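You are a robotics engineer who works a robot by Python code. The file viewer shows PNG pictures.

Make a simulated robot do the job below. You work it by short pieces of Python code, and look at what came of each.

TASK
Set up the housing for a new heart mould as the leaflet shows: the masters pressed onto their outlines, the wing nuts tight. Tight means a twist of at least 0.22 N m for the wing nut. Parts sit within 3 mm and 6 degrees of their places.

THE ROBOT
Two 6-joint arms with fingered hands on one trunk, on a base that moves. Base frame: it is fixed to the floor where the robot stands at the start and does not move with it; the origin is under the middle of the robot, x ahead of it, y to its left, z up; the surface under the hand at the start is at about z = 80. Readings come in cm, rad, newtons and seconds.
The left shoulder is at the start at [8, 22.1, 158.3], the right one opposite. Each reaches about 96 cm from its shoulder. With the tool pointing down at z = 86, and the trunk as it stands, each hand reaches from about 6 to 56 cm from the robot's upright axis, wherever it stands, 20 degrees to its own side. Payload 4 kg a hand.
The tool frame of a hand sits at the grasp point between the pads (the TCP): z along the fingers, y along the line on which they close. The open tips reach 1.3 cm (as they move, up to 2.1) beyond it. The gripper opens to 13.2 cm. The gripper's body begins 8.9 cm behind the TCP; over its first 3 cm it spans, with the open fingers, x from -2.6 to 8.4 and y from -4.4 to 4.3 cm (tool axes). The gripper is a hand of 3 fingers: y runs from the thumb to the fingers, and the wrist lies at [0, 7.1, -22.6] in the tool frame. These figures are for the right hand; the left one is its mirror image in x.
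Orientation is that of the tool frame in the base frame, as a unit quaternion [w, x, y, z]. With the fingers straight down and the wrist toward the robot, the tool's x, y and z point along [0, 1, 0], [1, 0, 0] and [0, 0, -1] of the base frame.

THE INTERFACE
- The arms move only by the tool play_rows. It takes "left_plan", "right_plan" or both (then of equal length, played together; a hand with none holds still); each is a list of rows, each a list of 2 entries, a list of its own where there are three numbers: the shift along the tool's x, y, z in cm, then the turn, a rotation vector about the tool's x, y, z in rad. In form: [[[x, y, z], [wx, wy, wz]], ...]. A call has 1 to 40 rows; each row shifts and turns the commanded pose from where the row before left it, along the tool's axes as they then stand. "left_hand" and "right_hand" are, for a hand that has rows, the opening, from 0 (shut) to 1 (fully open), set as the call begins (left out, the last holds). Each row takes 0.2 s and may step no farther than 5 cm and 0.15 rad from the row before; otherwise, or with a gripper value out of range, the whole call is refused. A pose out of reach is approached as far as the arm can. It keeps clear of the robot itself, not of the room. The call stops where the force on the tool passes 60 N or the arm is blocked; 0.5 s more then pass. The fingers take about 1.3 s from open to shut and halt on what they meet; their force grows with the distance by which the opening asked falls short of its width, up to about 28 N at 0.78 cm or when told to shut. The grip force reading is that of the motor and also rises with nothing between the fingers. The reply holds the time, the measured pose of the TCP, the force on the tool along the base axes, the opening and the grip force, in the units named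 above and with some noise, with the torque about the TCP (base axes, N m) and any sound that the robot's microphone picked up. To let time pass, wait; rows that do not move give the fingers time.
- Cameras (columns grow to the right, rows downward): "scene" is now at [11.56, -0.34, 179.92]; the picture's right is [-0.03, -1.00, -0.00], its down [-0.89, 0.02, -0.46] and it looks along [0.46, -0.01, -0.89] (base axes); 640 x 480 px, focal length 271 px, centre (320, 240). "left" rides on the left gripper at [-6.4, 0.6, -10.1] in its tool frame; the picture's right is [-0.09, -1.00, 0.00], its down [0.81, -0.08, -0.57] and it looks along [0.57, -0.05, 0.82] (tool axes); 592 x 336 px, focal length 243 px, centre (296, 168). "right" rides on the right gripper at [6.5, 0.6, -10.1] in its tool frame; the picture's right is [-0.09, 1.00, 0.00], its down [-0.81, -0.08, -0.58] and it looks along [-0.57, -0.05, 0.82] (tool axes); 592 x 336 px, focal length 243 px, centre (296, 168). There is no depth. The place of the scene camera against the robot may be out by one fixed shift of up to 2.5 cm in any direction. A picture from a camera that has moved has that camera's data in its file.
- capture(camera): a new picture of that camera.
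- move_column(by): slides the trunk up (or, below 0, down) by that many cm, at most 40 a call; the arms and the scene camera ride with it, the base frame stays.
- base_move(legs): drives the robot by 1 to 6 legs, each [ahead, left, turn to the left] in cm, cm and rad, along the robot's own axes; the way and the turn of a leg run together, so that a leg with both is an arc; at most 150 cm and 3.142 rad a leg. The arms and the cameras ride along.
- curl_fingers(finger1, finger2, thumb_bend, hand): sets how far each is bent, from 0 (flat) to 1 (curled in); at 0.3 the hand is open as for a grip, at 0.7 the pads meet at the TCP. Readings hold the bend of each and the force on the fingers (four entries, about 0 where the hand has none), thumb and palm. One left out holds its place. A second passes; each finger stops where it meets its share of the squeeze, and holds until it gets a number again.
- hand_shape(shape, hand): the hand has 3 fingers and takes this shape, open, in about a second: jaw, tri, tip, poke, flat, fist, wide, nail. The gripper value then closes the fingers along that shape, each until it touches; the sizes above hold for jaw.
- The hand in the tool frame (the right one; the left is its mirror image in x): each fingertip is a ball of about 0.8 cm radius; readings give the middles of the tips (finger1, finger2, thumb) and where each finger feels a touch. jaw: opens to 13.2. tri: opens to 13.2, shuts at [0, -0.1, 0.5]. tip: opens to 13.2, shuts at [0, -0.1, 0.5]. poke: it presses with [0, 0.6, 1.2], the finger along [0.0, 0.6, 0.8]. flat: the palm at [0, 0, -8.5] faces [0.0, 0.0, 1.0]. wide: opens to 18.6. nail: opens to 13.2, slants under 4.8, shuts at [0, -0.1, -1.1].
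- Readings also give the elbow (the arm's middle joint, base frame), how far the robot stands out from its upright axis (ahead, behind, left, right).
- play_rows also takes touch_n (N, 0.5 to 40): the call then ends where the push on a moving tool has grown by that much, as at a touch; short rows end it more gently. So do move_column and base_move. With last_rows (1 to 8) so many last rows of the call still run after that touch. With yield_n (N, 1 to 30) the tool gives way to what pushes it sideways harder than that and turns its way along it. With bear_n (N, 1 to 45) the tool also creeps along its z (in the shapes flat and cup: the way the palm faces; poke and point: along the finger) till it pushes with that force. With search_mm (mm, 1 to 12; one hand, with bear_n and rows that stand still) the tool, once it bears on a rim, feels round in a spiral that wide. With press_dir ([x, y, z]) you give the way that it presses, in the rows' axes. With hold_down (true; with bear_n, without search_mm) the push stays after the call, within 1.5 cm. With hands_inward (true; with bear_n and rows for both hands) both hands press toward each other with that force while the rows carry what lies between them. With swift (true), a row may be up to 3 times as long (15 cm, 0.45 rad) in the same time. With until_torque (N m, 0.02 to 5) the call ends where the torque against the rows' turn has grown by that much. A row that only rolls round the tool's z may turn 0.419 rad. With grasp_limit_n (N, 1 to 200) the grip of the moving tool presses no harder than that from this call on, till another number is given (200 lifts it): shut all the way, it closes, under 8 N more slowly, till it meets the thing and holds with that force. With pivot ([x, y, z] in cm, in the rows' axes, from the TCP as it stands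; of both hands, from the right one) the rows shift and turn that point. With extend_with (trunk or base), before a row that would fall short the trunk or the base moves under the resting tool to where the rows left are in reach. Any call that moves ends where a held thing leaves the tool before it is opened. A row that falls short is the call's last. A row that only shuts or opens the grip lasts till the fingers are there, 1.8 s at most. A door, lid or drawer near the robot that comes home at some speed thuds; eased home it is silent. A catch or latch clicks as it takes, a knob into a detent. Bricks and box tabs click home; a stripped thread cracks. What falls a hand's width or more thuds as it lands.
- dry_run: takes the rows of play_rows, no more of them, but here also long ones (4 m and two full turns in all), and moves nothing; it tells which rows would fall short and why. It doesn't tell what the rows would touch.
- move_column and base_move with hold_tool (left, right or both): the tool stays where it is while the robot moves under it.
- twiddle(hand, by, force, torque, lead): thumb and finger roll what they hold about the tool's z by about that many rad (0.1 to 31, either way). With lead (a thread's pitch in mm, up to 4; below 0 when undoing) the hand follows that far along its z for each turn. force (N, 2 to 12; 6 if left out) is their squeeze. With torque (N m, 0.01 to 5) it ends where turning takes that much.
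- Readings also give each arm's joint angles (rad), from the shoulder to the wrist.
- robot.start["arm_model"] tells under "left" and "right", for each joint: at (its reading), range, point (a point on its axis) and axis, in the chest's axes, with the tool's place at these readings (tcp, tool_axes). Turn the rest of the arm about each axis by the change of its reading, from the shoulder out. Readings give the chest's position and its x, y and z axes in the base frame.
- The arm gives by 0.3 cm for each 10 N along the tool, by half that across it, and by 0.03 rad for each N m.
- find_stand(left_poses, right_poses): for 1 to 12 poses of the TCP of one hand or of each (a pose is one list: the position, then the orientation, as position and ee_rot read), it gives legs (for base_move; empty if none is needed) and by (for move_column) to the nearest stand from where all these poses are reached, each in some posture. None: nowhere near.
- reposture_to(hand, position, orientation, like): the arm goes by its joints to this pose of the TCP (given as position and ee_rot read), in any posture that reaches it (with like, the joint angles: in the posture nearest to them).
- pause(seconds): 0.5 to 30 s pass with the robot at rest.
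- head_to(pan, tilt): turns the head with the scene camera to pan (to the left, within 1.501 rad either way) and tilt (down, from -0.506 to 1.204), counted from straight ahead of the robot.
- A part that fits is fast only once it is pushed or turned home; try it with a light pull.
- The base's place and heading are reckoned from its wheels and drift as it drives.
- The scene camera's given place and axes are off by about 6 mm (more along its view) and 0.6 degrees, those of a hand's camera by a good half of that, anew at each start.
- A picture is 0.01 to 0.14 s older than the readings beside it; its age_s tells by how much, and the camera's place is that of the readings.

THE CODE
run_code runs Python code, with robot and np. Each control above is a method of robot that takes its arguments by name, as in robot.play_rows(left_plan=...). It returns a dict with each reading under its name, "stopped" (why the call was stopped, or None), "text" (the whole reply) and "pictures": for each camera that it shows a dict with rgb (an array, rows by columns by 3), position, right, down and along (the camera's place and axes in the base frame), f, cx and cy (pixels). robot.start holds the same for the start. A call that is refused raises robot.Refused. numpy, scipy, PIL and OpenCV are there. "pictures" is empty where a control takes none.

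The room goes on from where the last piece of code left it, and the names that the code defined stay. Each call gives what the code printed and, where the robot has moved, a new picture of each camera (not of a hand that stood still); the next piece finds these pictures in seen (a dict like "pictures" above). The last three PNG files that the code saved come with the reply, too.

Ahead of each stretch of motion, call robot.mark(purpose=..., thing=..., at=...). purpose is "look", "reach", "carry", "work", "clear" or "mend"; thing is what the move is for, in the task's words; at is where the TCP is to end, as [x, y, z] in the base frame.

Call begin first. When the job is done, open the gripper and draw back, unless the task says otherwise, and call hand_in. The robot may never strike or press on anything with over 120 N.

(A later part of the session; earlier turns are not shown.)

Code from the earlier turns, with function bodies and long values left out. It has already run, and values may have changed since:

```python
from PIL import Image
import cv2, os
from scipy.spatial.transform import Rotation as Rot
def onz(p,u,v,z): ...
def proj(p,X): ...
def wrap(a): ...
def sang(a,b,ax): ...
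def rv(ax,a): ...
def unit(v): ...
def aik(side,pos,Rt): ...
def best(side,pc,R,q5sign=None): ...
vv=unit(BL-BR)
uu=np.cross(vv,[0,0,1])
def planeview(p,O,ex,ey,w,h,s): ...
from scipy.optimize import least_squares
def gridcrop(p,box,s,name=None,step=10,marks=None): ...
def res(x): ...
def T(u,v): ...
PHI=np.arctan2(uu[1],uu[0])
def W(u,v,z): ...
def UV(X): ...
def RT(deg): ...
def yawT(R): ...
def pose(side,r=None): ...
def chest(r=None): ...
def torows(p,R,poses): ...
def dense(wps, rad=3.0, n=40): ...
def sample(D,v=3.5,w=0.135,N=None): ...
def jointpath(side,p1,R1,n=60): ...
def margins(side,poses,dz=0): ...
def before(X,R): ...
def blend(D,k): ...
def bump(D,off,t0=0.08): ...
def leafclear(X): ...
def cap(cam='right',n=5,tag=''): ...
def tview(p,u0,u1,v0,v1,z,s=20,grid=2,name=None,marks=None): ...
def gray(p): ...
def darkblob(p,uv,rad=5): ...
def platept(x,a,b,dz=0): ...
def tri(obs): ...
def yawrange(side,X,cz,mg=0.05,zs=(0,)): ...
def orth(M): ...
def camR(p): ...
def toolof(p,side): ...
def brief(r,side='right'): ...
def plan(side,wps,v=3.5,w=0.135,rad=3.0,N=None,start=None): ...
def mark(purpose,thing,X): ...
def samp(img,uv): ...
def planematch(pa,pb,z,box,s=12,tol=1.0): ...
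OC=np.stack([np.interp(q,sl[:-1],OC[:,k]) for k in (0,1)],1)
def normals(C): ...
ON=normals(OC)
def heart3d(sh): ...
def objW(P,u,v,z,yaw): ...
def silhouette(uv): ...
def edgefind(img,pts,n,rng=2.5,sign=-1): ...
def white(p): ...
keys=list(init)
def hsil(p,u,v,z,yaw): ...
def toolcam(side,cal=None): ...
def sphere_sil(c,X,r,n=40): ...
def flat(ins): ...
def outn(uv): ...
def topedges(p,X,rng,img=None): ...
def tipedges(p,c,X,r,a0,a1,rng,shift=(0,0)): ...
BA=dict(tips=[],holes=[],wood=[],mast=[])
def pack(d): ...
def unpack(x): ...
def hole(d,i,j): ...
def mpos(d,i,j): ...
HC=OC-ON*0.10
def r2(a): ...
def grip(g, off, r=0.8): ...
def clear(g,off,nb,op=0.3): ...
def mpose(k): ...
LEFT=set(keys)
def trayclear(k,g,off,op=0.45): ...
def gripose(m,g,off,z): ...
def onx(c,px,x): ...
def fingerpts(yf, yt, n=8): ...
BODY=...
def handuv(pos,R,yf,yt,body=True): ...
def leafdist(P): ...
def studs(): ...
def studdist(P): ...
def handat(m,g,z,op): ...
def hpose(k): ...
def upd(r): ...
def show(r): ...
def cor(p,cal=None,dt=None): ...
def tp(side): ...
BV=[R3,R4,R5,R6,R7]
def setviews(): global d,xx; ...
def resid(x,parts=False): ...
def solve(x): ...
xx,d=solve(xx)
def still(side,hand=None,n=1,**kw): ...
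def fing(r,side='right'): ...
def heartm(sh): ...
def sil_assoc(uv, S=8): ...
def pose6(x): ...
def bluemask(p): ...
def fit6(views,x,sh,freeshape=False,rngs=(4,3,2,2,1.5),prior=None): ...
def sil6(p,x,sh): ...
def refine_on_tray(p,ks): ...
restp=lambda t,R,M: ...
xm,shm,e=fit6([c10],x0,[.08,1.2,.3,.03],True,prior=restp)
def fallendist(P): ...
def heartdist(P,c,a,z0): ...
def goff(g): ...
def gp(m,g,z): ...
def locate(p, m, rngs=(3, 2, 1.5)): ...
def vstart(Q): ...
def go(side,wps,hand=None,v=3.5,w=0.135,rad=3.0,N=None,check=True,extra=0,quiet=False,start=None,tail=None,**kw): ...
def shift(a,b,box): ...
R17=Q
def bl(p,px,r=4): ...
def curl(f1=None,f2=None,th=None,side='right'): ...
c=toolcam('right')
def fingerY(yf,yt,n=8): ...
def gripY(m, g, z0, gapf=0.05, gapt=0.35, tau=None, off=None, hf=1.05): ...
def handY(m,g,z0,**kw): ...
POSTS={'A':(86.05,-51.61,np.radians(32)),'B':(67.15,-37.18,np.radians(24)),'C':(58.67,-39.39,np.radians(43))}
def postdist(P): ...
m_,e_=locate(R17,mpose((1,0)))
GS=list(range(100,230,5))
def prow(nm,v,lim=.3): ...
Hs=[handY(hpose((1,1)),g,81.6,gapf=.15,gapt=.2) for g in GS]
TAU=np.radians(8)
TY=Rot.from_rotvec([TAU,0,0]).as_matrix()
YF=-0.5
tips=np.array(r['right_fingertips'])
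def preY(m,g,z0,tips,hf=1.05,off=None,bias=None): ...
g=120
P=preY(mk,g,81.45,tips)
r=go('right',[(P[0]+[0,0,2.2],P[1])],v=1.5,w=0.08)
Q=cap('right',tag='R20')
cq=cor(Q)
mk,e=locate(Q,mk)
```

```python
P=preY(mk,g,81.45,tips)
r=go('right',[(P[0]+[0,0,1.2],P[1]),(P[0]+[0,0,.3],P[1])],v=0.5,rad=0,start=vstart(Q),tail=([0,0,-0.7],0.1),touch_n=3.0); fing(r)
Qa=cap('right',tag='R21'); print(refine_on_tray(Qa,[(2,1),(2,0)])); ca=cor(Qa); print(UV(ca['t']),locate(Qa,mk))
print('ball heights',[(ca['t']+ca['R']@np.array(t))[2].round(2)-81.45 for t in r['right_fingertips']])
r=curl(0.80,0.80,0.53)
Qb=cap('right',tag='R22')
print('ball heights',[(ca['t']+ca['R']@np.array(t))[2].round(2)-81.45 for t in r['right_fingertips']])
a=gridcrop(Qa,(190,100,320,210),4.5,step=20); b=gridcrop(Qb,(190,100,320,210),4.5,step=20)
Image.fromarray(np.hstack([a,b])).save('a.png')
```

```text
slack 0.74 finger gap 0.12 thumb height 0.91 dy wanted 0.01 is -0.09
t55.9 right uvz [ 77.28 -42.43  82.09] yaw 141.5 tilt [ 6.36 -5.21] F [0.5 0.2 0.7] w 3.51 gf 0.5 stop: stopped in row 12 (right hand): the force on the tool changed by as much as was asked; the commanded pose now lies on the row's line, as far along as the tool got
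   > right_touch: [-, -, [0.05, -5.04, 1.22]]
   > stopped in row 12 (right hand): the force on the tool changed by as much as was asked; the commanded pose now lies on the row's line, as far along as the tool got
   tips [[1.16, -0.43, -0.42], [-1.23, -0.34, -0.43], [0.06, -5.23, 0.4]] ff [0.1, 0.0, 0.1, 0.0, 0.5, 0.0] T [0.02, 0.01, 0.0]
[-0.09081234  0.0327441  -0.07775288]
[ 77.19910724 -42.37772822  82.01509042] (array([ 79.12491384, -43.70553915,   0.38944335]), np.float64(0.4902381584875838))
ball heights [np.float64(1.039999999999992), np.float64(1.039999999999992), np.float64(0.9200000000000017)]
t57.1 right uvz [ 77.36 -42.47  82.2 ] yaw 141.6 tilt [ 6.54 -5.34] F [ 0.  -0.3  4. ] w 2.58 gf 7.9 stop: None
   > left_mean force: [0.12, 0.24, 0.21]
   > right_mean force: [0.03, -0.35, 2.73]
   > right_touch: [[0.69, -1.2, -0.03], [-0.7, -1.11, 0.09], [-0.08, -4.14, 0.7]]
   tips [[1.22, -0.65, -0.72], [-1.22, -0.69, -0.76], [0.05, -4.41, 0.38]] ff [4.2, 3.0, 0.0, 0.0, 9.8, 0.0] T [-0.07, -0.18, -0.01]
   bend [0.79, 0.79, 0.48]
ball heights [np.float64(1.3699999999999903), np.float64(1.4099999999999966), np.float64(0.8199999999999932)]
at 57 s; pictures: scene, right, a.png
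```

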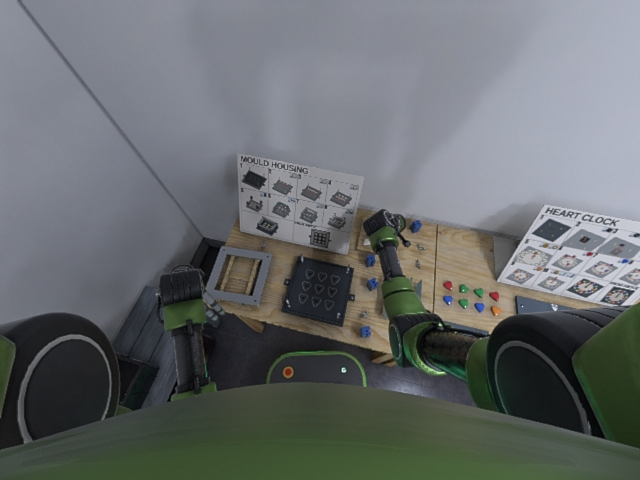

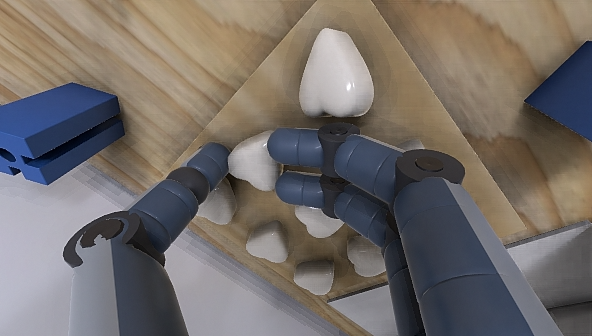

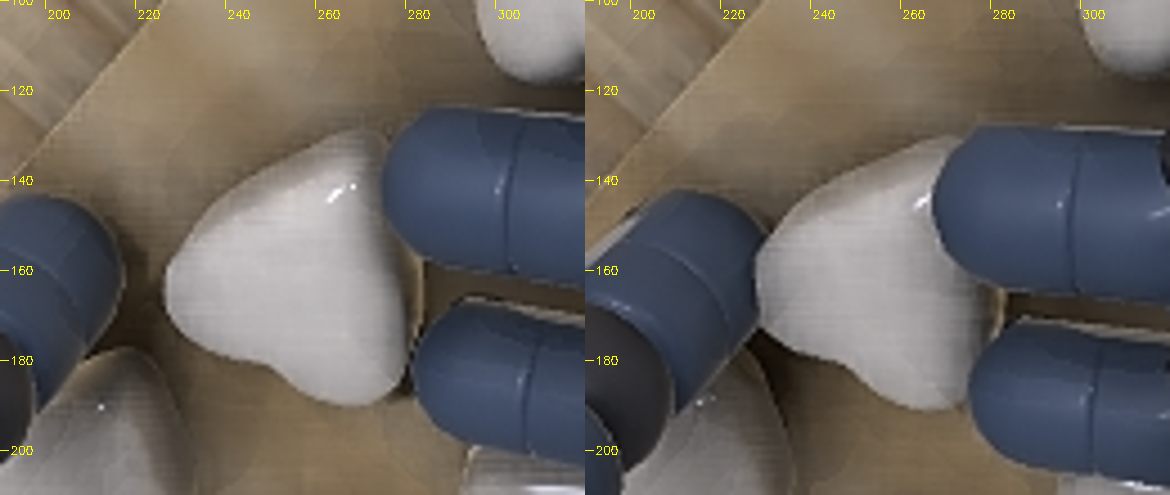

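```python
p0,R0_=tp('right'); mark('carry','master 1',p0+[0,0,.5])
r=go('right',[(p0+[0,0,.55],R0_)],v=0.3,extra=2); fing(r); print(r['right_bend'])
Qc=cap('right',tag='R23')
a=gridcrop(Qb,(190,100,320,210),4.5,step=20); b=gridcrop(Qc,(190,100,320,210),4.5,step=20)
Image.fromarray(np.hstack([a,b])).save('a.png')
```

```text
t58.2 right uvz [ 77.33 -42.25  82.64] yaw 141.6 tilt [ 6.22 -5.06] F [-0.5  0.2 -0.1] w 2.58 gf 6.1 stop: None
   > left_mean force: [-0.43, -0.3, 0.07]
   > right_mean force: [0.06, -0.07, -0.13]
   > right_touch: [[0.79, -1.23, -0.02], [-0.69, -1.23, 0.03], [-0.11, -3.76, 0.15]]
   tips [[1.18, -0.7, -0.8], [-1.22, -0.69, -0.76], [0.05, -4.41, 0.38]] ff [3.6, 3.4, 0.1, 0.0, 6.7, 0.0] T [-0.01, 0.03, -0.02]
[0.79, 0.79, 0.48]
at 58 s; pictures: scene, right, a.png
```

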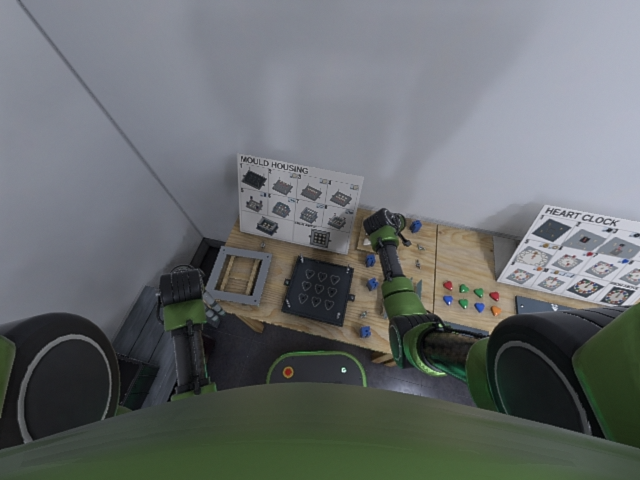

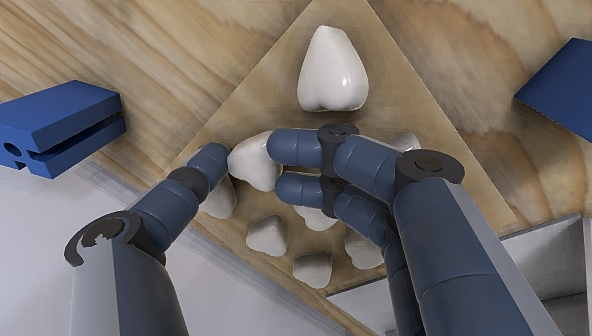

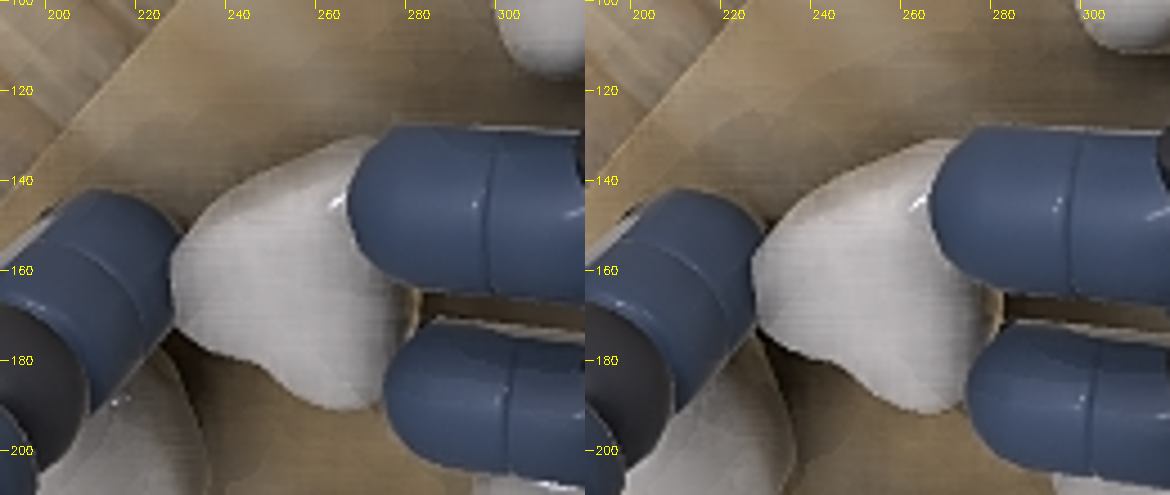

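```python
p0,R0_=tp('right'); mark('carry','master 1',p0+[0,0,2.2])
r=go('right',[(p0+[0,0,2.2],R0_)],v=0.6,extra=1); fing(r); print(r['right_bend'])
Qd=cap('right',tag='R24')
a=gridcrop(Qc,(190,100,320,210),4.5,step=20); b=gridcrop(Qd,(190,100,320,210),4.5,step=20)
Image.fromarray(np.hstack([a,b])).save('a.png')
```

```text
t59.6 right uvz [ 77.24 -42.36  84.74] yaw 141.6 tilt [ 6.28 -5.15] F [-0.7 -0.  -0.2] w 2.58 gf 6.8 stop: None
   > right_touch: [[0.69, -1.16, -0.04], [-0.74, -1.23, -0.04], [-0.03, -3.78, 0.18]]
   tips [[1.18, -0.7, -0.8], [-1.22, -0.69, -0.76], [0.05, -4.41, 0.38]] ff [3.6, 3.5, 0.0, 0.0, 6.7, 0.0] T [0.03, -0.01, 0.01]
[0.79, 0.79, 0.48]
at 60 s; pictures: scene, right, a.png
```

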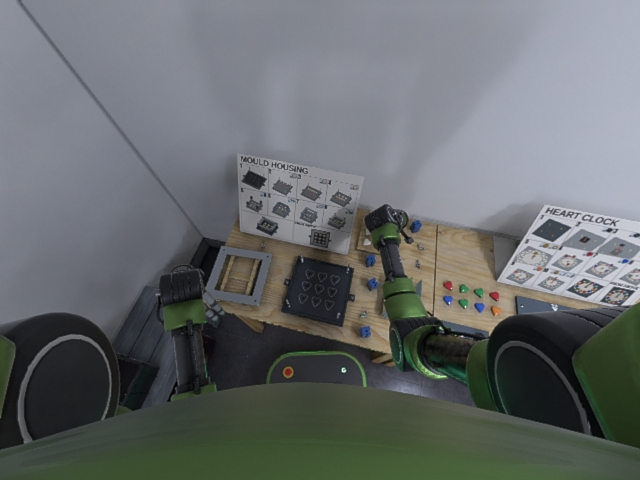

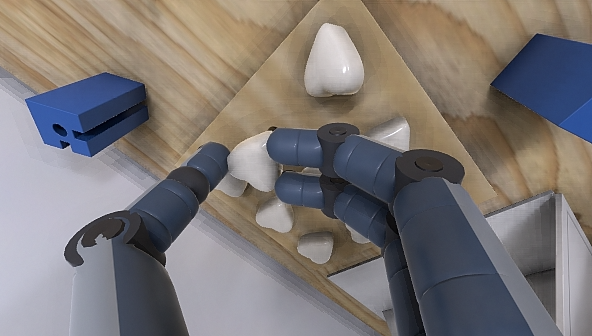

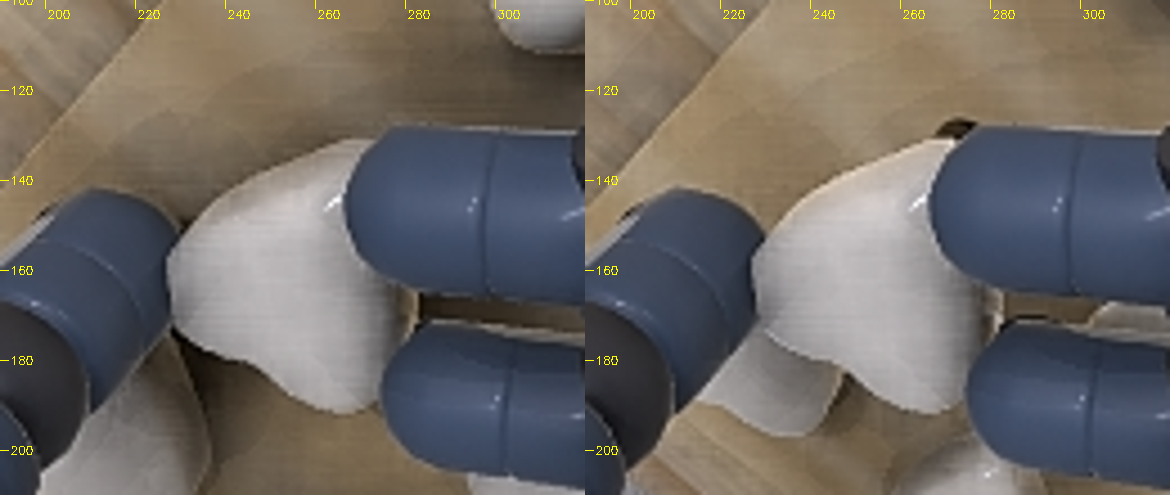

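```python
LEFT.discard((1,0))
cb=cor(Qb); print(refine_on_tray(Qb,[(2,1),(2,0),(2,2)])); cb=cor(Qb); mb,e=locate(Qb,mk); print(mb,e)
def frame_of(u,v,z,yaw): return W(u,v,z),np.stack([uu,vv,[0,0,1]],1)@Rot.from_rotvec([0,0,yaw]).as_matrix()
def inhand(c,obj): return c['R'].T@(obj[0]-c['t']),c['R'].T@obj[1]
def toolfor(obj,ih): R=obj[1]@ih[1].T; return obj[0]-R@ih[0],R
IH=inhand(cb,frame_of(mb[0],mb[1],81.45,mb[2])); print(IH[0])
def target(k,h,dyaw=0): hp=hpose(k); return toolfor(frame_of(hp[0],hp[1],d['plate'][2]+h,hp[2]+np.radians(dyaw)),IH)
p0,R0_=tp('right'); K=(2,0)
hi=target(K,9.0,8); lo=target(K,3.5)
wps=[(np.r_[p0[:2],hi[0][2]-1.5],R0_),hi,lo]
s,ps,rows=plan('right',wps,v=3.0,rad=[4,1.8]); print(margins('right',ps))
def carrycheck(ps,yf,yt,held=None):
    out=[]
    for (pa,Ra),(pb,Rb) in zip(ps[:-1],ps[1:]):
        for t in (0.33,.66,1):
            p=pa*(1-t)+pb*t; R=Rb if t>.5 else Ra
            S=np.vstack([fingerY(yf,yt),BODY]+([held] if held is not None else [])); P=np.c_[UV(p+S[:,:3]@R.T),S[:,3]]
            out.append([studdist(P),postdist(P),leafdist(P)])
    return np.min(out,0).round(1)
def heldpts(ih): return np.vstack([np.c_[ih[0]+np.c_[HC[::4]*.8,np.full(18,.35)]@ih[1].T,np.full(18,.35)],np.r_[ih[0]-ih[1][:,2]*.7,.3]])
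print(carrycheck(ps,-.7,-4.4,heldpts(IH)))
```

```text
[ 0.04137844  0.03535797 -0.14790142]
[ 79.47684682 -43.77060863   0.36760914] 0.23430599451677334
[-0.24832189 -2.32888901  0.95139137]
[0.88, 0.8, 0.72, 0.65, 0.58, 0.51, 0.43, 0.36, 0.28, 0.2, 0.13, 0.11, 0.12, 0.13]
[0.4 3.9 6.9]
at 60 s; pictures: none, as the robot has not moved
```

```python
hi=target(K,9.5,8); wps=[(np.r_[p0[:2],hi[0][2]-1.5],R0_),hi,lo]
s,ps,rows=plan('right',wps,v=2.8,rad=[4,1.5]); print(carrycheck(ps,-.7,-4.4,heldpts(IH)),[ (UV(p).round(1)).tolist() for p,R in ps[-6:]])
mark('carry','master 1',target(K,0)[0])
r=go('right',wps,v=2.8,rad=[4,1.5]); fing(r)
Q=cap('right',tag='P1'); cq=cor(Q)
def outline(k,dd=None,sc=None):
    dd=dd or d; hp=UV(hole(dd,*k)); return objW(np.c_[OC*(dd['plate'][4]/4.6),np.zeros(72)],hp[0],hp[1],hp[2],dd['plate'][3])
gridcrop(Q,(160,30,460,260),4,'a.png',step=20,marks=[proj(cq,hole(d,*j)) for j in keys]);
```

```text
[0.9 4.4 7. ] [[60.1, -28.4, 91.4], [58.0, -26.6, 91.5], [55.9, -24.9, 91.2], [55.8, -24.6, 88.4], [55.9, -24.6, 86.5], [55.9, -24.5, 85.7]]
t63.1 right uvz [ 55.82 -24.59  85.77] yaw 121.8 tilt [ 4.29 -7.11] F [ 0.9 -0.   0.4] w 2.58 gf 6.9 stop: None
   > right_touch: [[0.73, -1.22, -0.09], [-0.68, -1.15, 0.07], [-0.13, -3.74, 0.13]]
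   tips [[1.18, -0.7, -0.8], [-1.22, -0.69, -0.76], [0.05, -4.41, 0.38]] ff [3.2, 3.6, 0.1, 0.0, 6.6, 0.0] T [-0.01, -0.01, -0.01]
at 63 s; pictures: scene, right, a.png
```

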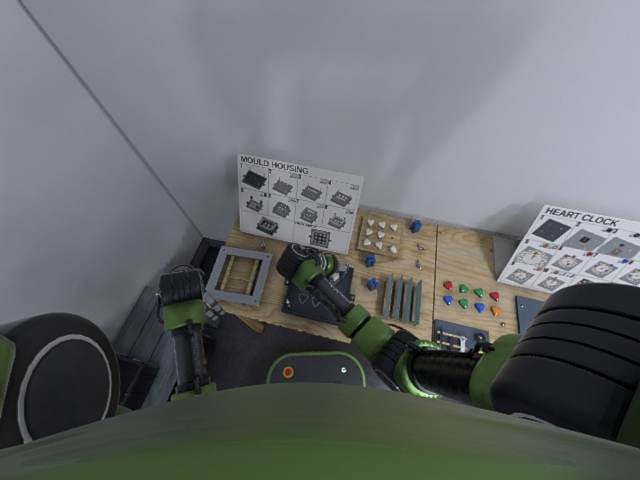

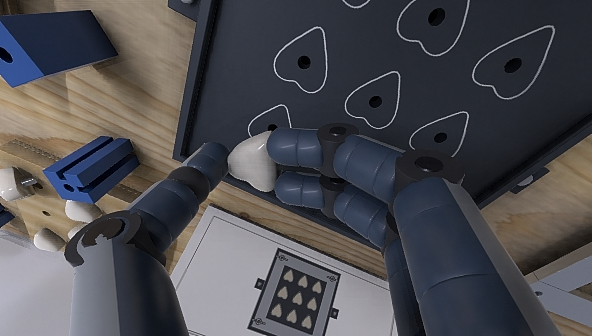

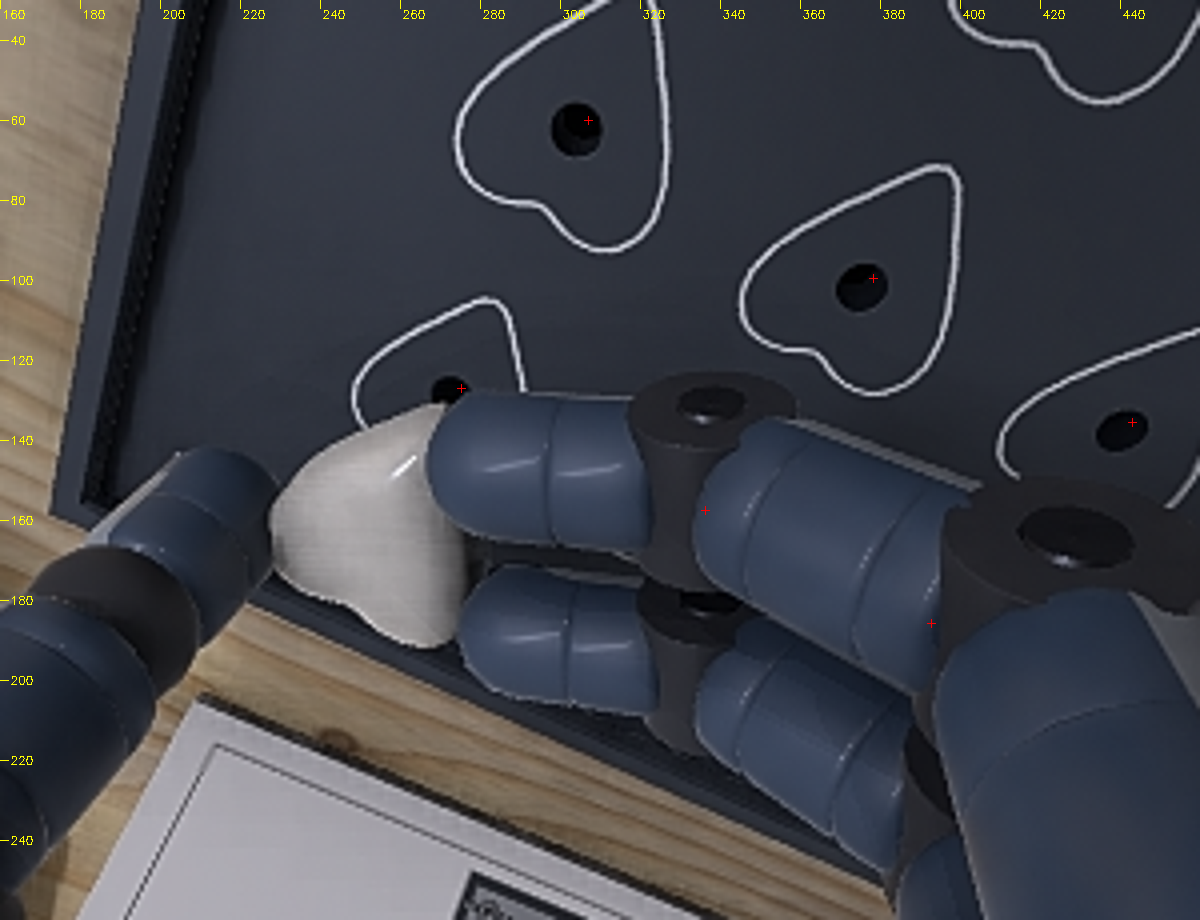

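```python
P1=Q
for j,px in {(1,0):(304,62),(1,1):(375.5,101.5),(1,2):(440,137.5),(0,1):(436,17),(0,2):(513,65)}.items(): BA['holes'].append((P1,j,darkblob(P1,px,11)))
BV.append(P1); setviews(); xx,d=solve(xx)
def ridge(p,pts,n,rng=3):
    g=gray(p); t=np.arange(-rng-3,rng+3.01,.1); S=pts[:,None]+n[:,None]*t[None,:,None]; v=samp(g,S)
    inn=np.abs(t)<=rng; k=np.where(inn[None],v,-1).argmax(1); i=np.arange(len(k)); pk=v[i,k]
    l=v[i,np.clip(k-27,0,len(t)-1)]; r_=v[i,np.clip(k+27,0,len(t)-1)]
    w=np.clip(v-(pk[:,None]+np.maximum(l,r_)[:,None])/2,0,None)*(np.abs(t[None]-t[k][:,None])<2)
    ok=(pk-np.maximum(l,r_)>40)&(np.maximum(l,r_)<85)&(np.abs(l-r_)<22)&(pts[:,0]>6)&(pts[:,0]<586)&(pts[:,1]>6)&(pts[:,1]<330)
    return pts+n*((w*t).sum(1)/np.maximum(w.sum(1),1e-9))[:,None],ok
cq=cor(P1); acc=[]
for j in [(1,0),(1,1),(0,2)]:
    X=outline(j); uv=proj(cq,X); e,ok=ridge(P1,uv,outn(uv),3); hp=hpose(j)
    L=np.array([(UV(onz(cq,*a,d['plate'][2]))[:2]-hp[:2])@r2(hp[2]) for a in e]); L[~ok]=np.nan; acc.append(((L/(d['plate'][4]/4.6)-OC)*ON).sum(1))
acc=np.nanmedian(acc,0); print(acc.round(2))
print('hole dia',[round(float(np.sqrt(((gray(P1)[int(px[1])-11:int(px[1])+12,int(px[0])-11:int(px[0])+12]<38).sum())*4/np.pi)*np.linalg.norm(hole(d,*j)-cq['position'])/243*np.sqrt(((hole(d,*j)-cq['position'])@cq['along'])**3/np.linalg.norm(hole(d,*j)-cq['position'])**2/(cq['position'][2]-d['plate'][2]))),2) for j,px in {(1,0):(304,62),(1,1):(375.5,101.5)}.items()])
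```

```text
cal [-0.1981, -0.3922, 0.3279, 0.0045, 0.0032, -0.004] +- [0.0355, 0.023, 0.0527, 0.001, 0.0012, 0.0018]
zt [80.001] +- [0.07]
plate [52.922, -22.135, 81.68, 0.019, 4.501] +- [0.054, 0.058, 0.073, 0.002, 0.013]
tray [79.092, -39.114, 82.602, 0.019, 4.539, 0.116] +- [0.042, 0.049, 0.068, 0.002, 0.011, 0.004]
rt [0.8] +- [0.018]
dt [-0.08, 0.05, 0.02, -0.01, -0.02, 0.02, 0.04, -0.03, 0.01, 0.05, -0.0, 0.05, 0.02, -0.0, -0.06, -0.03, 0.0, -0.05]
{'tips': (139, 0.09), 'holes': (34, 0.15), 'wood': (130, 0.31), 'mast': (1800, 0.11), 'prior': (25, 0.2)}
[-0.02 -0.01 -0.   -0.01 -0.01 -0.   -0.01 -0.01 -0.    0.01  0.02  0.01
  0.02  0.01  0.01  0.01  0.01  0.01  0.02  0.02  0.02  0.02  0.02  0.01
  0.01  0.02  0.01  0.02  0.01  0.02  0.02  0.02  0.02  0.01  0.02  0.02
  0.01  0.01  0.   -0.01  0.   -0.   -0.01 -0.   -0.01 -0.   -0.01 -0.
 -0.01 -0.02 -0.01  0.   -0.01 -0.01 -0.01 -0.02 -0.01 -0.01 -0.02 -0.01
 -0.01 -0.01 -0.   -0.01 -0.01 -0.01  0.    0.01 -0.01  0.   -0.01 -0.01]
hole dia [0.69, 0.7]
at 63 s; pictures: none, as the robot has not moved
```

```python
def fingermask(c,S,grow=1.5):
    m=np.zeros((336,592),np.uint8)
    for s in S:
        if (s[:3]-c['position'])@c['along']>3: cv2.fillPoly(m,[np.round(sphere_sil(c,s[:3],s[3],16)*16).astype(np.int32)],1,cv2.LINE_8,4)
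    return cv2.dilate(m,np.ones((int(2*grow+1),)*2,np.uint8)).astype(np.float32)
def tipspheres(tips):
    S=[]
    for t,dirn in zip(tips,([0,.85,-.5],[0,.85,-.5],[0,-.3,-.95])):
        for a in np.linspace(0,2.2,6): S.append(np.r_[np.array(t)+a*np.array(dirn),.8])
    return np.array(S)
SHM=shm.copy()
def fitheld(p,ih,tips,sh=None,freeshape=False,sig=(2.,.06),rngs=(4,3,2,1.5),img=None):
    c=toolcam('right'); fm=fingermask(c,tipspheres(tips),1); img=p['rgb'][...,0].astype(np.float32) if img is None else img
    sh=np.array(SHM if sh is None else sh); x=np.zeros(6)
    def P_(y): return ih[0]+ih[1]@y[:3],ih[1]@Rot.from_rotvec(y[3:6]).as_matrix()
    for rng in rngs:
        t,R=P_(x); uv=proj(c,t+heartm(sh)@R.T); k,n,_=sil_assoc(uv); pts=uv.reshape(-1,2)[k]
        tt_,gs=edgefind(img,pts,n,rng); e=pts+n*tt_[:,None]; w=np.clip(gs/25,0,1)*((samp(fm,e)+samp(fm,e-n))<.2)
        def f(y):
            t,R=P_(y); s=y[6:] if freeshape else sh; M=heartm(s).reshape(-1,3)
            r=[((proj(c,t+M[k]@R.T)-e)*n).sum(1)*w*.6,y[3:5]/np.radians(sig[0])*.3,y[2:3]/sig[1]*.3]
            if freeshape: r.append((s-shm)/[.03,.1,.1,.03]*.3)
            return np.concatenate(r)
        o=least_squares(f,np.r_[x,sh] if freeshape else x,loss='soft_l1',f_scale=.3); x=o.x[:6]
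        if freeshape: sh=o.x[6:]
    print('held: shift',x[:3].round(2),'rot',np.degrees(x[3:]).round(1),'rms %.2f n %d'%(np.sqrt((o.fun[:len(w)]**2).sum()/((w*.6)**2).sum()),(w>0).sum()),sh.round(3) if freeshape else '','peg in tool',P_(x)[0].round(2))
    return P_(x),sh,e[w>0]
IH0=(np.array([IH[0][0],IH[0][1],0.90]),IH[1]); tipsH=np.array(r['right_fingertips'])
ihA,shA,eA=fitheld(P1,IH0,tipsH); ihB,shB,eB=fitheld(P1,IH0,tipsH,freeshape=True)
def hsilT(ih,sh=None): return sil_assoc(proj(toolcam('right'),ih[0]+heartm(SHM if sh is None else sh)@ih[1].T))[2]
a=gridcrop(P1,(215,120,295,200),7,marks=[hsilT(ihA)]); b=gridcrop(P1,(215,120,295,200),7,marks=[hsilT(ihB,shB)])
Image.fromarray(np.hstack([a,b])).save('a.png')
print(refine_on_tray(Qa,[(2,1),(1,2)]),Qb['t0'],Qa['t0']); print(cor(Qa)['R'].T@(W(*mpose((1,0))[:2],81.55)-cor(Qa)['t']))
```

```text
held: shift [-0.14  0.07  0.13] rot [ 2.2  2.3 -2.4] rms 0.32 n 62  peg in tool [-0.16 -2.22  0.75]
held: shift [-0.06  0.08  0.  ] rot [ 1.6  1.8 -3.2] rms 0.27 n 60 [0.076 1.321 0.432 0.022] peg in tool [-0.24 -2.23  0.88]
[ 0.01444182  0.03968806 -0.08332656] [ 85.55547164 -21.64441324  82.1964728 ] [ 85.46726667 -21.6298516   82.0928433 ]
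[-0.18895023 -2.16011116  0.7772201 ]
at 63 s; pictures: a.png
```

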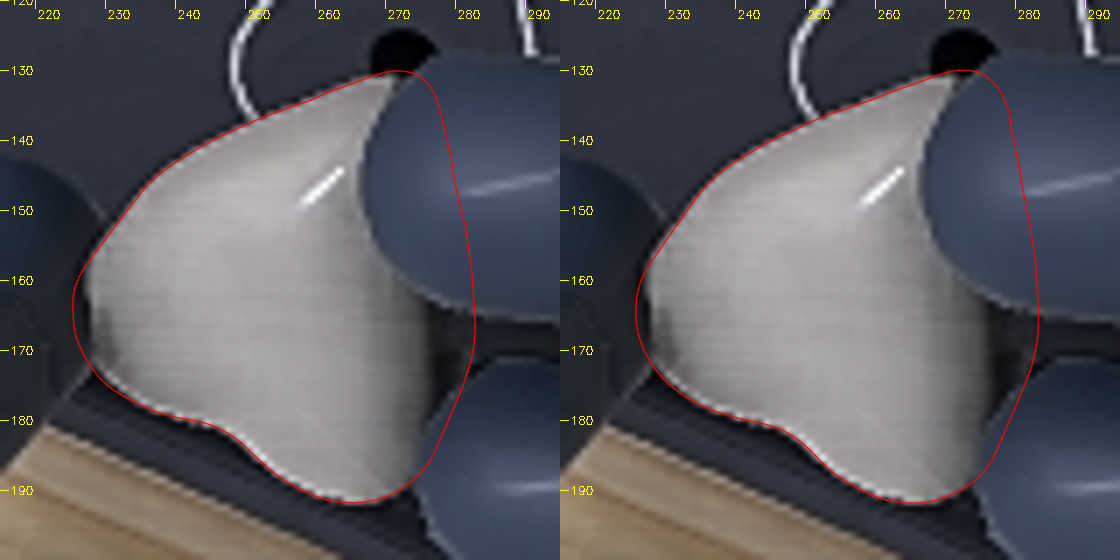

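```python
SHM=np.array([0.085,1.3,0.43,0.015])
IH,_,_=fitheld(P1,IH0,tipsH)
def heldstate(t,R):
    o=t+R@IH[0]; Ro=R@IH[1]; hp=hpose(K)
    return 'off',(UV(o)[:2]-hp[:2]).round(2),'h %.2f'%(o[2]-d['plate'][2]),'yaw %.1f'%np.degrees(wrap(np.arctan2(Ro[1,0],Ro[0,0])-PHI-hp[2])),'tilt',np.degrees(UV(Ro[:,2])[:2]).round(1)
print(heldstate(*vstart(P1)))
mark('carry','master 1',target(K,0)[0])
r=go('right',[target(K,2.0),target(K,1.2)],v=0.6,w=.05,rad=0,start=vstart(P1),tail=([0,0,-1.4],0.14),touch_n=3.0); fing(r)
Q=cap('right',tag='P2')
def refine_on_plate(p,ks,rngs=(4,2.5)):
    p['dt']=np.zeros(3); fm=fingermask(toolcam('right'),np.vstack([fingerY(-.7,-4.4,12)]),2)
    for rng in rngs:
        c=cor(p); obs=[]
        for j in ks:
            X=outline(j); uv=proj(c,X); n=outn(uv); e,ok=ridge(p,uv,n,rng); ok&=samp(fm,e)<.5; obs.append((X[ok],n[ok],e[ok]))
        X,n,e=[np.concatenate(a) for a in zip(*obs)]
        o=least_squares(lambda t: np.r_[((proj(cor(p,dt=t),X)-e)*n).sum(1)*.5,t/0.06*.3],p['dt'],loss='soft_l1',f_scale=.2); p['dt']=o.x
    print('plate fit: n %d rms %.2f dt'%(len(X),np.sqrt(np.mean(o.fun[:-3]**2))*2),o.x.round(2))
FREE=set(keys)
refine_on_plate(Q,FREE-{K}); print(heldstate(*vstart(Q))); cq=cor(Q)
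gridcrop(Q,(190,100,330,220),6,'a.png',step=20,marks=[proj(cq,outline(K)),hsilT(IH)]);
```

```text
held: shift [-0.1   0.08  0.06] rot [ 2.1  2.2 -2.7] rms 0.29 n 61  peg in tool [-0.21 -2.22  0.83]
('off', array([-0.33,  0.1 ]), 'h 3.54', 'yaw -2.5', 'tilt', array([ 2.3, -2.3]))
t66.6 right uvz [ 56.12 -24.65  82.03] yaw 124.2 tilt [ 6.96 -8.92] F [ 0.7 -0.3  0.7] w 2.57 gf 6.5 stop: None
   > right_touch: [[0.71, -1.22, -0.04], [-0.76, -1.2, 0.01], [-0.11, -3.84, 0.26]]
   tips [[1.18, -0.7, -0.8], [-1.22, -0.69, -0.76], [0.05, -4.41, 0.38]] ff [3.0, 2.8, 0.0, 0.1, 7.4, 0.0] T [-0.05, -0.02, 0.02]
plate fit: n 230 rms 0.15 dt [-0.01 -0.02 -0.14]
('off', array([0.09, 0.06]), 'h -0.15', 'yaw -0.0', 'tilt', array([ 0. , -0.1]))
at 67 s; pictures: scene, right, a.png
```

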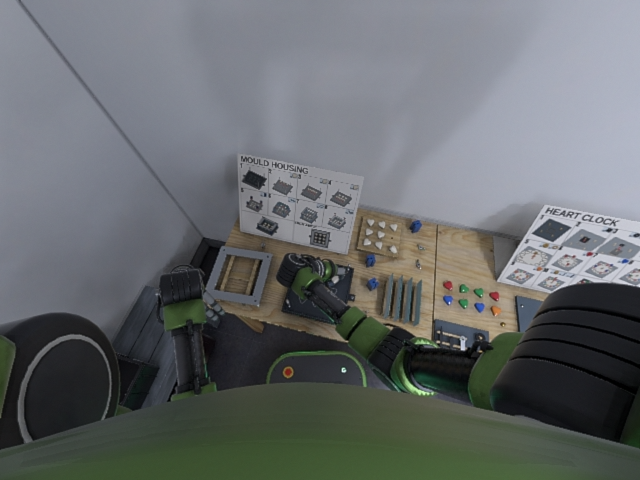

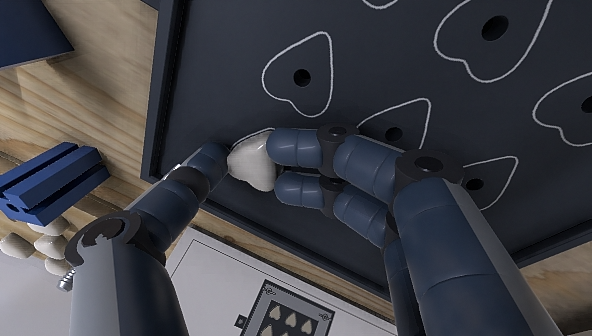

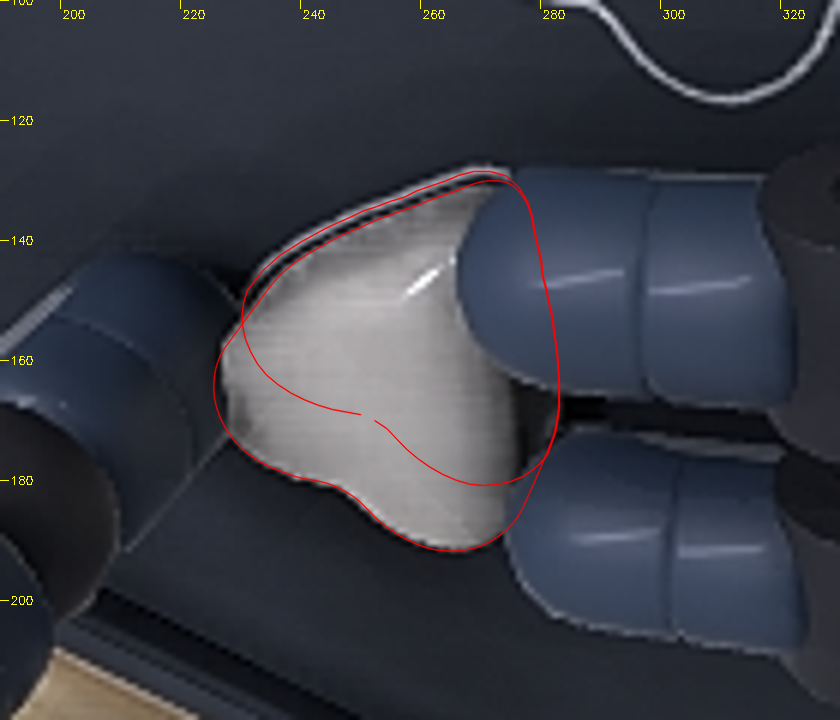

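```python
P2=Q
mark('work','master 1',cor(Q)['t'])
r=curl(0.776,0.776,0.455); tips=np.array(r['right_fingertips'])
t0,R0_=tp('right')
def thumbat(k,h,R,tips):
    # thumb's lowest point h over the master's top
    hp=hpose(k); c_=hp[:2]+r2(hp[2])@[0.0,0]; return W(c_[0],c_[1],d['plate'][2]+1.25+0.8+h)-R@tips[2],R
top=thumbat(K,0.6,R0_,tips); ey=unit(np.r_[R0_[:2,1],0])
wps=[(t0+[0,0,1.7]+ey*0.15,R0_),top]
s,ps,rows=plan('right',wps,v=1.2,rad=0.7); print(carrycheck(ps,tips[0,1],tips[2,1]))
r=go('right',wps,v=1.2,rad=0.7)
Q=cap('right',tag='P3'); FREE.discard(K); refine_on_plate(Q,FREE); cq=cor(Q)
def fitplaced(p,k,fm=None,x0=None,free_tilt=False):
    c=cor(p); hp=hpose(k); x=np.zeros(6) if x0 is None else np.array(x0); img=p['rgb'][...,0].astype(np.float32); M=heartm(SHM)
    def P_(y):
        t,R=frame_of(hp[0]+y[0],hp[1]+y[1],d['plate'][2]+y[2],hp[2]+y[3]); return t,R@Rot.from_rotvec([y[4],y[5],0]).as_matrix()
    for rng in (3,2,1.3):
        t,R=P_(x); uv=proj(c,t+M@R.T); kk,n,_=sil_assoc(uv); pts=uv.reshape(-1,2)[kk]
        tt_,gs=edgefind(img,pts,n,rng); e=pts+n*tt_[:,None]; w=np.clip(gs/25,0,1)*(samp(img,e-n*2)>75)*np.where(kk<72,.3,1)
        if fm is not None: w=w*((samp(fm,e)+samp(fm,e-n))<.2)
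        def f(y):
            t,R=P_(y); return np.r_[((proj(c,t+M.reshape(-1,3)[kk]@R.T)-e)*n).sum(1)*w*.6,y[:2]/.06*.3,y[2]/.1*.3,y[4:]/(.05 if free_tilt else .005)*.3]
        o=least_squares(f,x,loss='soft_l1',f_scale=.3); x=o.x
    print('placed',k,'off',x[:3].round(2),'yaw %.1f'%np.degrees(x[3]),'tilt',np.degrees(x[4:]).round(1),'rms %.2f n %d'%(np.sqrt((o.fun[:len(w)]**2).sum()/((w*.6)**2).sum()),(w>0).sum()))
    t,R=P_(x); return x,sil_assoc(proj(c,t+M@R.T))[2]
x,sl_=fitplaced(Q,K,fingermask(toolcam('right'),tipspheres(tips),1))
gridcrop(Q,(160,100,300,220),6,'a.png',step=20,marks=[sl_]);
```

```text
t67.7 right uvz [ 56.11 -24.67  81.98] yaw 124.2 tilt [ 6.97 -8.85] F [-0.8 -0.6  0.6] w 3.37 gf 0.4 stop: None
   > left_mean force: [0.13, -0.15, -0.19]
   > right_mean force: [-0.02, -0.48, 0.48]
   tips [[1.24, -0.36, -0.38], [-1.27, -0.44, -0.39], [0.01, -5.03, 0.37]] ff [0.3, 0.1, 0.1, 0.0, 0.0, 0.0] T [0.02, 0.01, -0.01]
   bend [0.77, 0.77, 0.45]
[1.4 7.9 9.5]
t69.2 right uvz [ 54.78 -22.45  83.77] yaw 124.0 tilt [ 6.97 -8.92] F [-0.3  0.3 -0.1] w 3.29 gf 0.1 stop: None
plate fit: n 271 rms 0.20 dt [-0.02  0.01 -0.15]
placed (2, 0) off [-0.07 -0.   -0.01] yaw 4.4 tilt [ 0. -0.] rms 0.36 n 44
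at 69 s; pictures: scene, right, a.png
```

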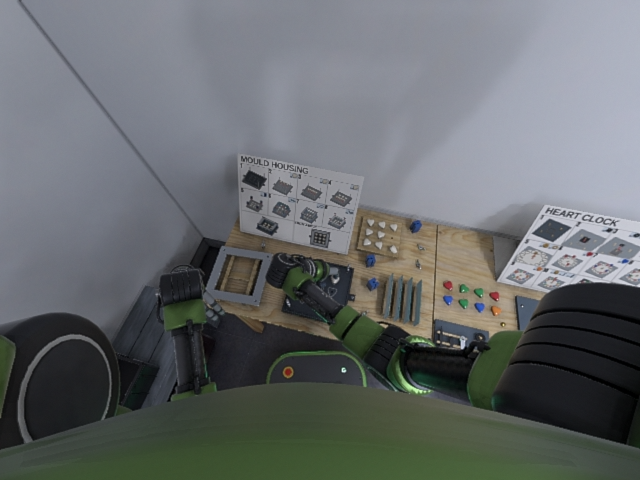

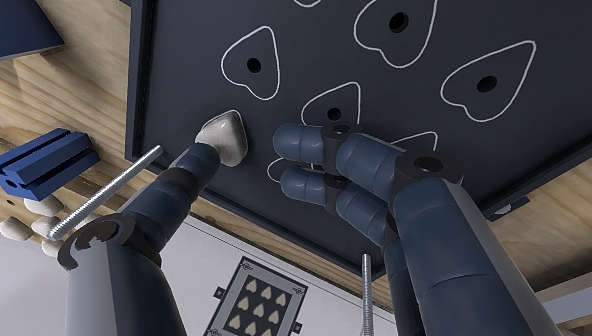

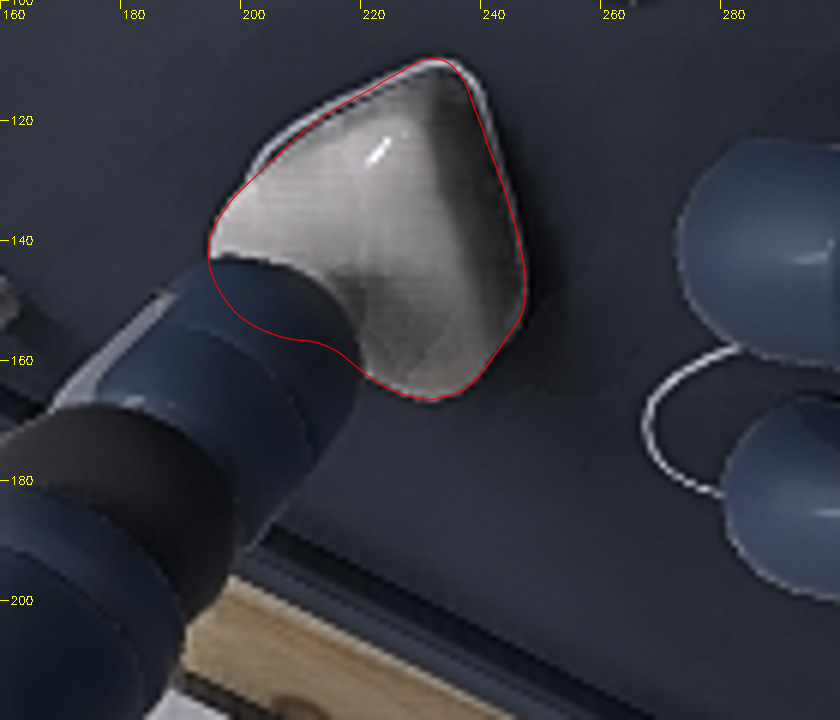

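```python
def psil(p,k,x):
    hp=hpose(k); t,R=frame_of(hp[0]+x[0],hp[1]+x[1],d['plate'][2]+x[2],hp[2]+np.radians(x[3])); return sil_assoc(proj(cor(p),t+heartm(SHM)@R.T))[2]
P3=Q; B_=dict(P3); B_['rgb']=np.clip((P3['rgb']/255.)**.7*300-30,0,255).astype(np.uint8)
a=gridcrop(B_,(188,103,254,173),9); b=gridcrop(B_,(188,103,254,173),9,marks=[psil(P3,K,[0,0,0,0])])
Image.fromarray(np.hstack([a,b])).save('a.png')
```

```text
at 69 s; pictures: a.png
```

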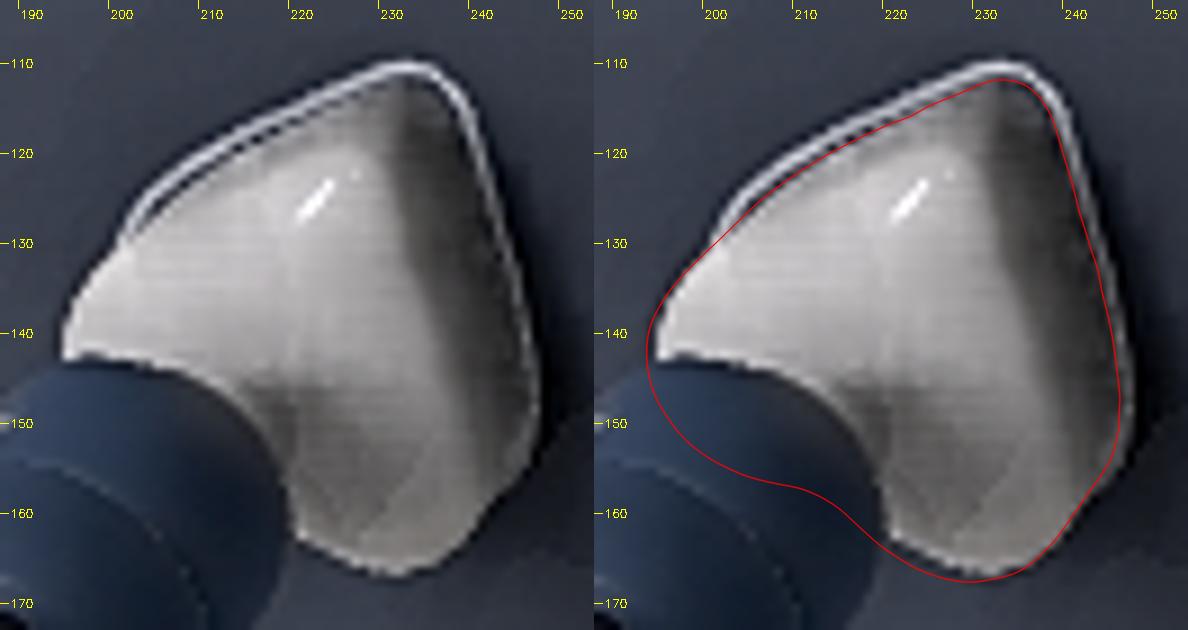

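```python
s=vstart(P3); tgt=thumbat(K,0.1,s[1],tips); print(UV(tgt[0]-s[0]).round(2))
mark('work','master 1',tgt[0])
r=go('right',[tgt],v=0.4,start=s,quiet=True)
pd_=[float(x) for x in s[1].T@np.array([0,0,-1.])]
r=still('right',n=6,bear_n=20,press_dir=pd_); fing(r)
Q=cap('right',tag='P4'); refine_on_plate(Q,FREE); cq=cor(Q); print('thumb centre over plate',(cq['t']+cq['R']@np.array(r['right_fingertips'][2]))[2]-d['plate'][2])
print(r['text'][-400:])
gridcrop(Q,(160,100,300,220),6,'a.png',step=20,marks=[psil(Q,K,[0,0,0,0])]);
```

```text
[-0.05  0.03 -0.42]
t71.4 right uvz [ 54.66 -22.18  82.69] yaw 124.0 tilt [  8.23 -10.14] F [-3.9  2.8 15.7] w 3.66 gf 8.2 stop: None
   > left_mean force: [0.07, 0.27, -0.06]
   > right_mean force: [-2.37, 0.82, 12.86]
   > right_touch: [-, -, [-0.1, -5.81, 1.08]]
   > heard: snap
   tips [[1.22, -0.53, -0.45], [-1.27, -0.44, -0.39], [-0.04, -5.47, 0.31]] ff [0.0, 0.0, 0.0, 0.0, 15.7, 0.1] T [-0.65, -0.74, -0.06]
plate fit: n 271 rms 0.15 dt [-0.02 -0.03 -0.08]
thumb centre over plate 1.8774338224486513

right_elbow: [42.68, -32.41, 112.55]
right joints allow a turn about the tool's z of: [0.349, -1.745]
trunk travel left (down, up): [-74.6, 9.4]
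robot x, y, heading: [23.23, -26.02, 0.538]
stands out: [43.3, 29.0, 38.6, 32.0]
chest position: [22.72, -25.91, 149.32]
chest axes: [[0.8561, 0.5169, 0.0003], [-0.5169, 0.8561, -0.0013], [-0.0009, 0.001, 1.0]]
head pan, tilt: [-0.026, 1.086]
heard: snap
at 71 s; pictures: scene, right, a.png
```

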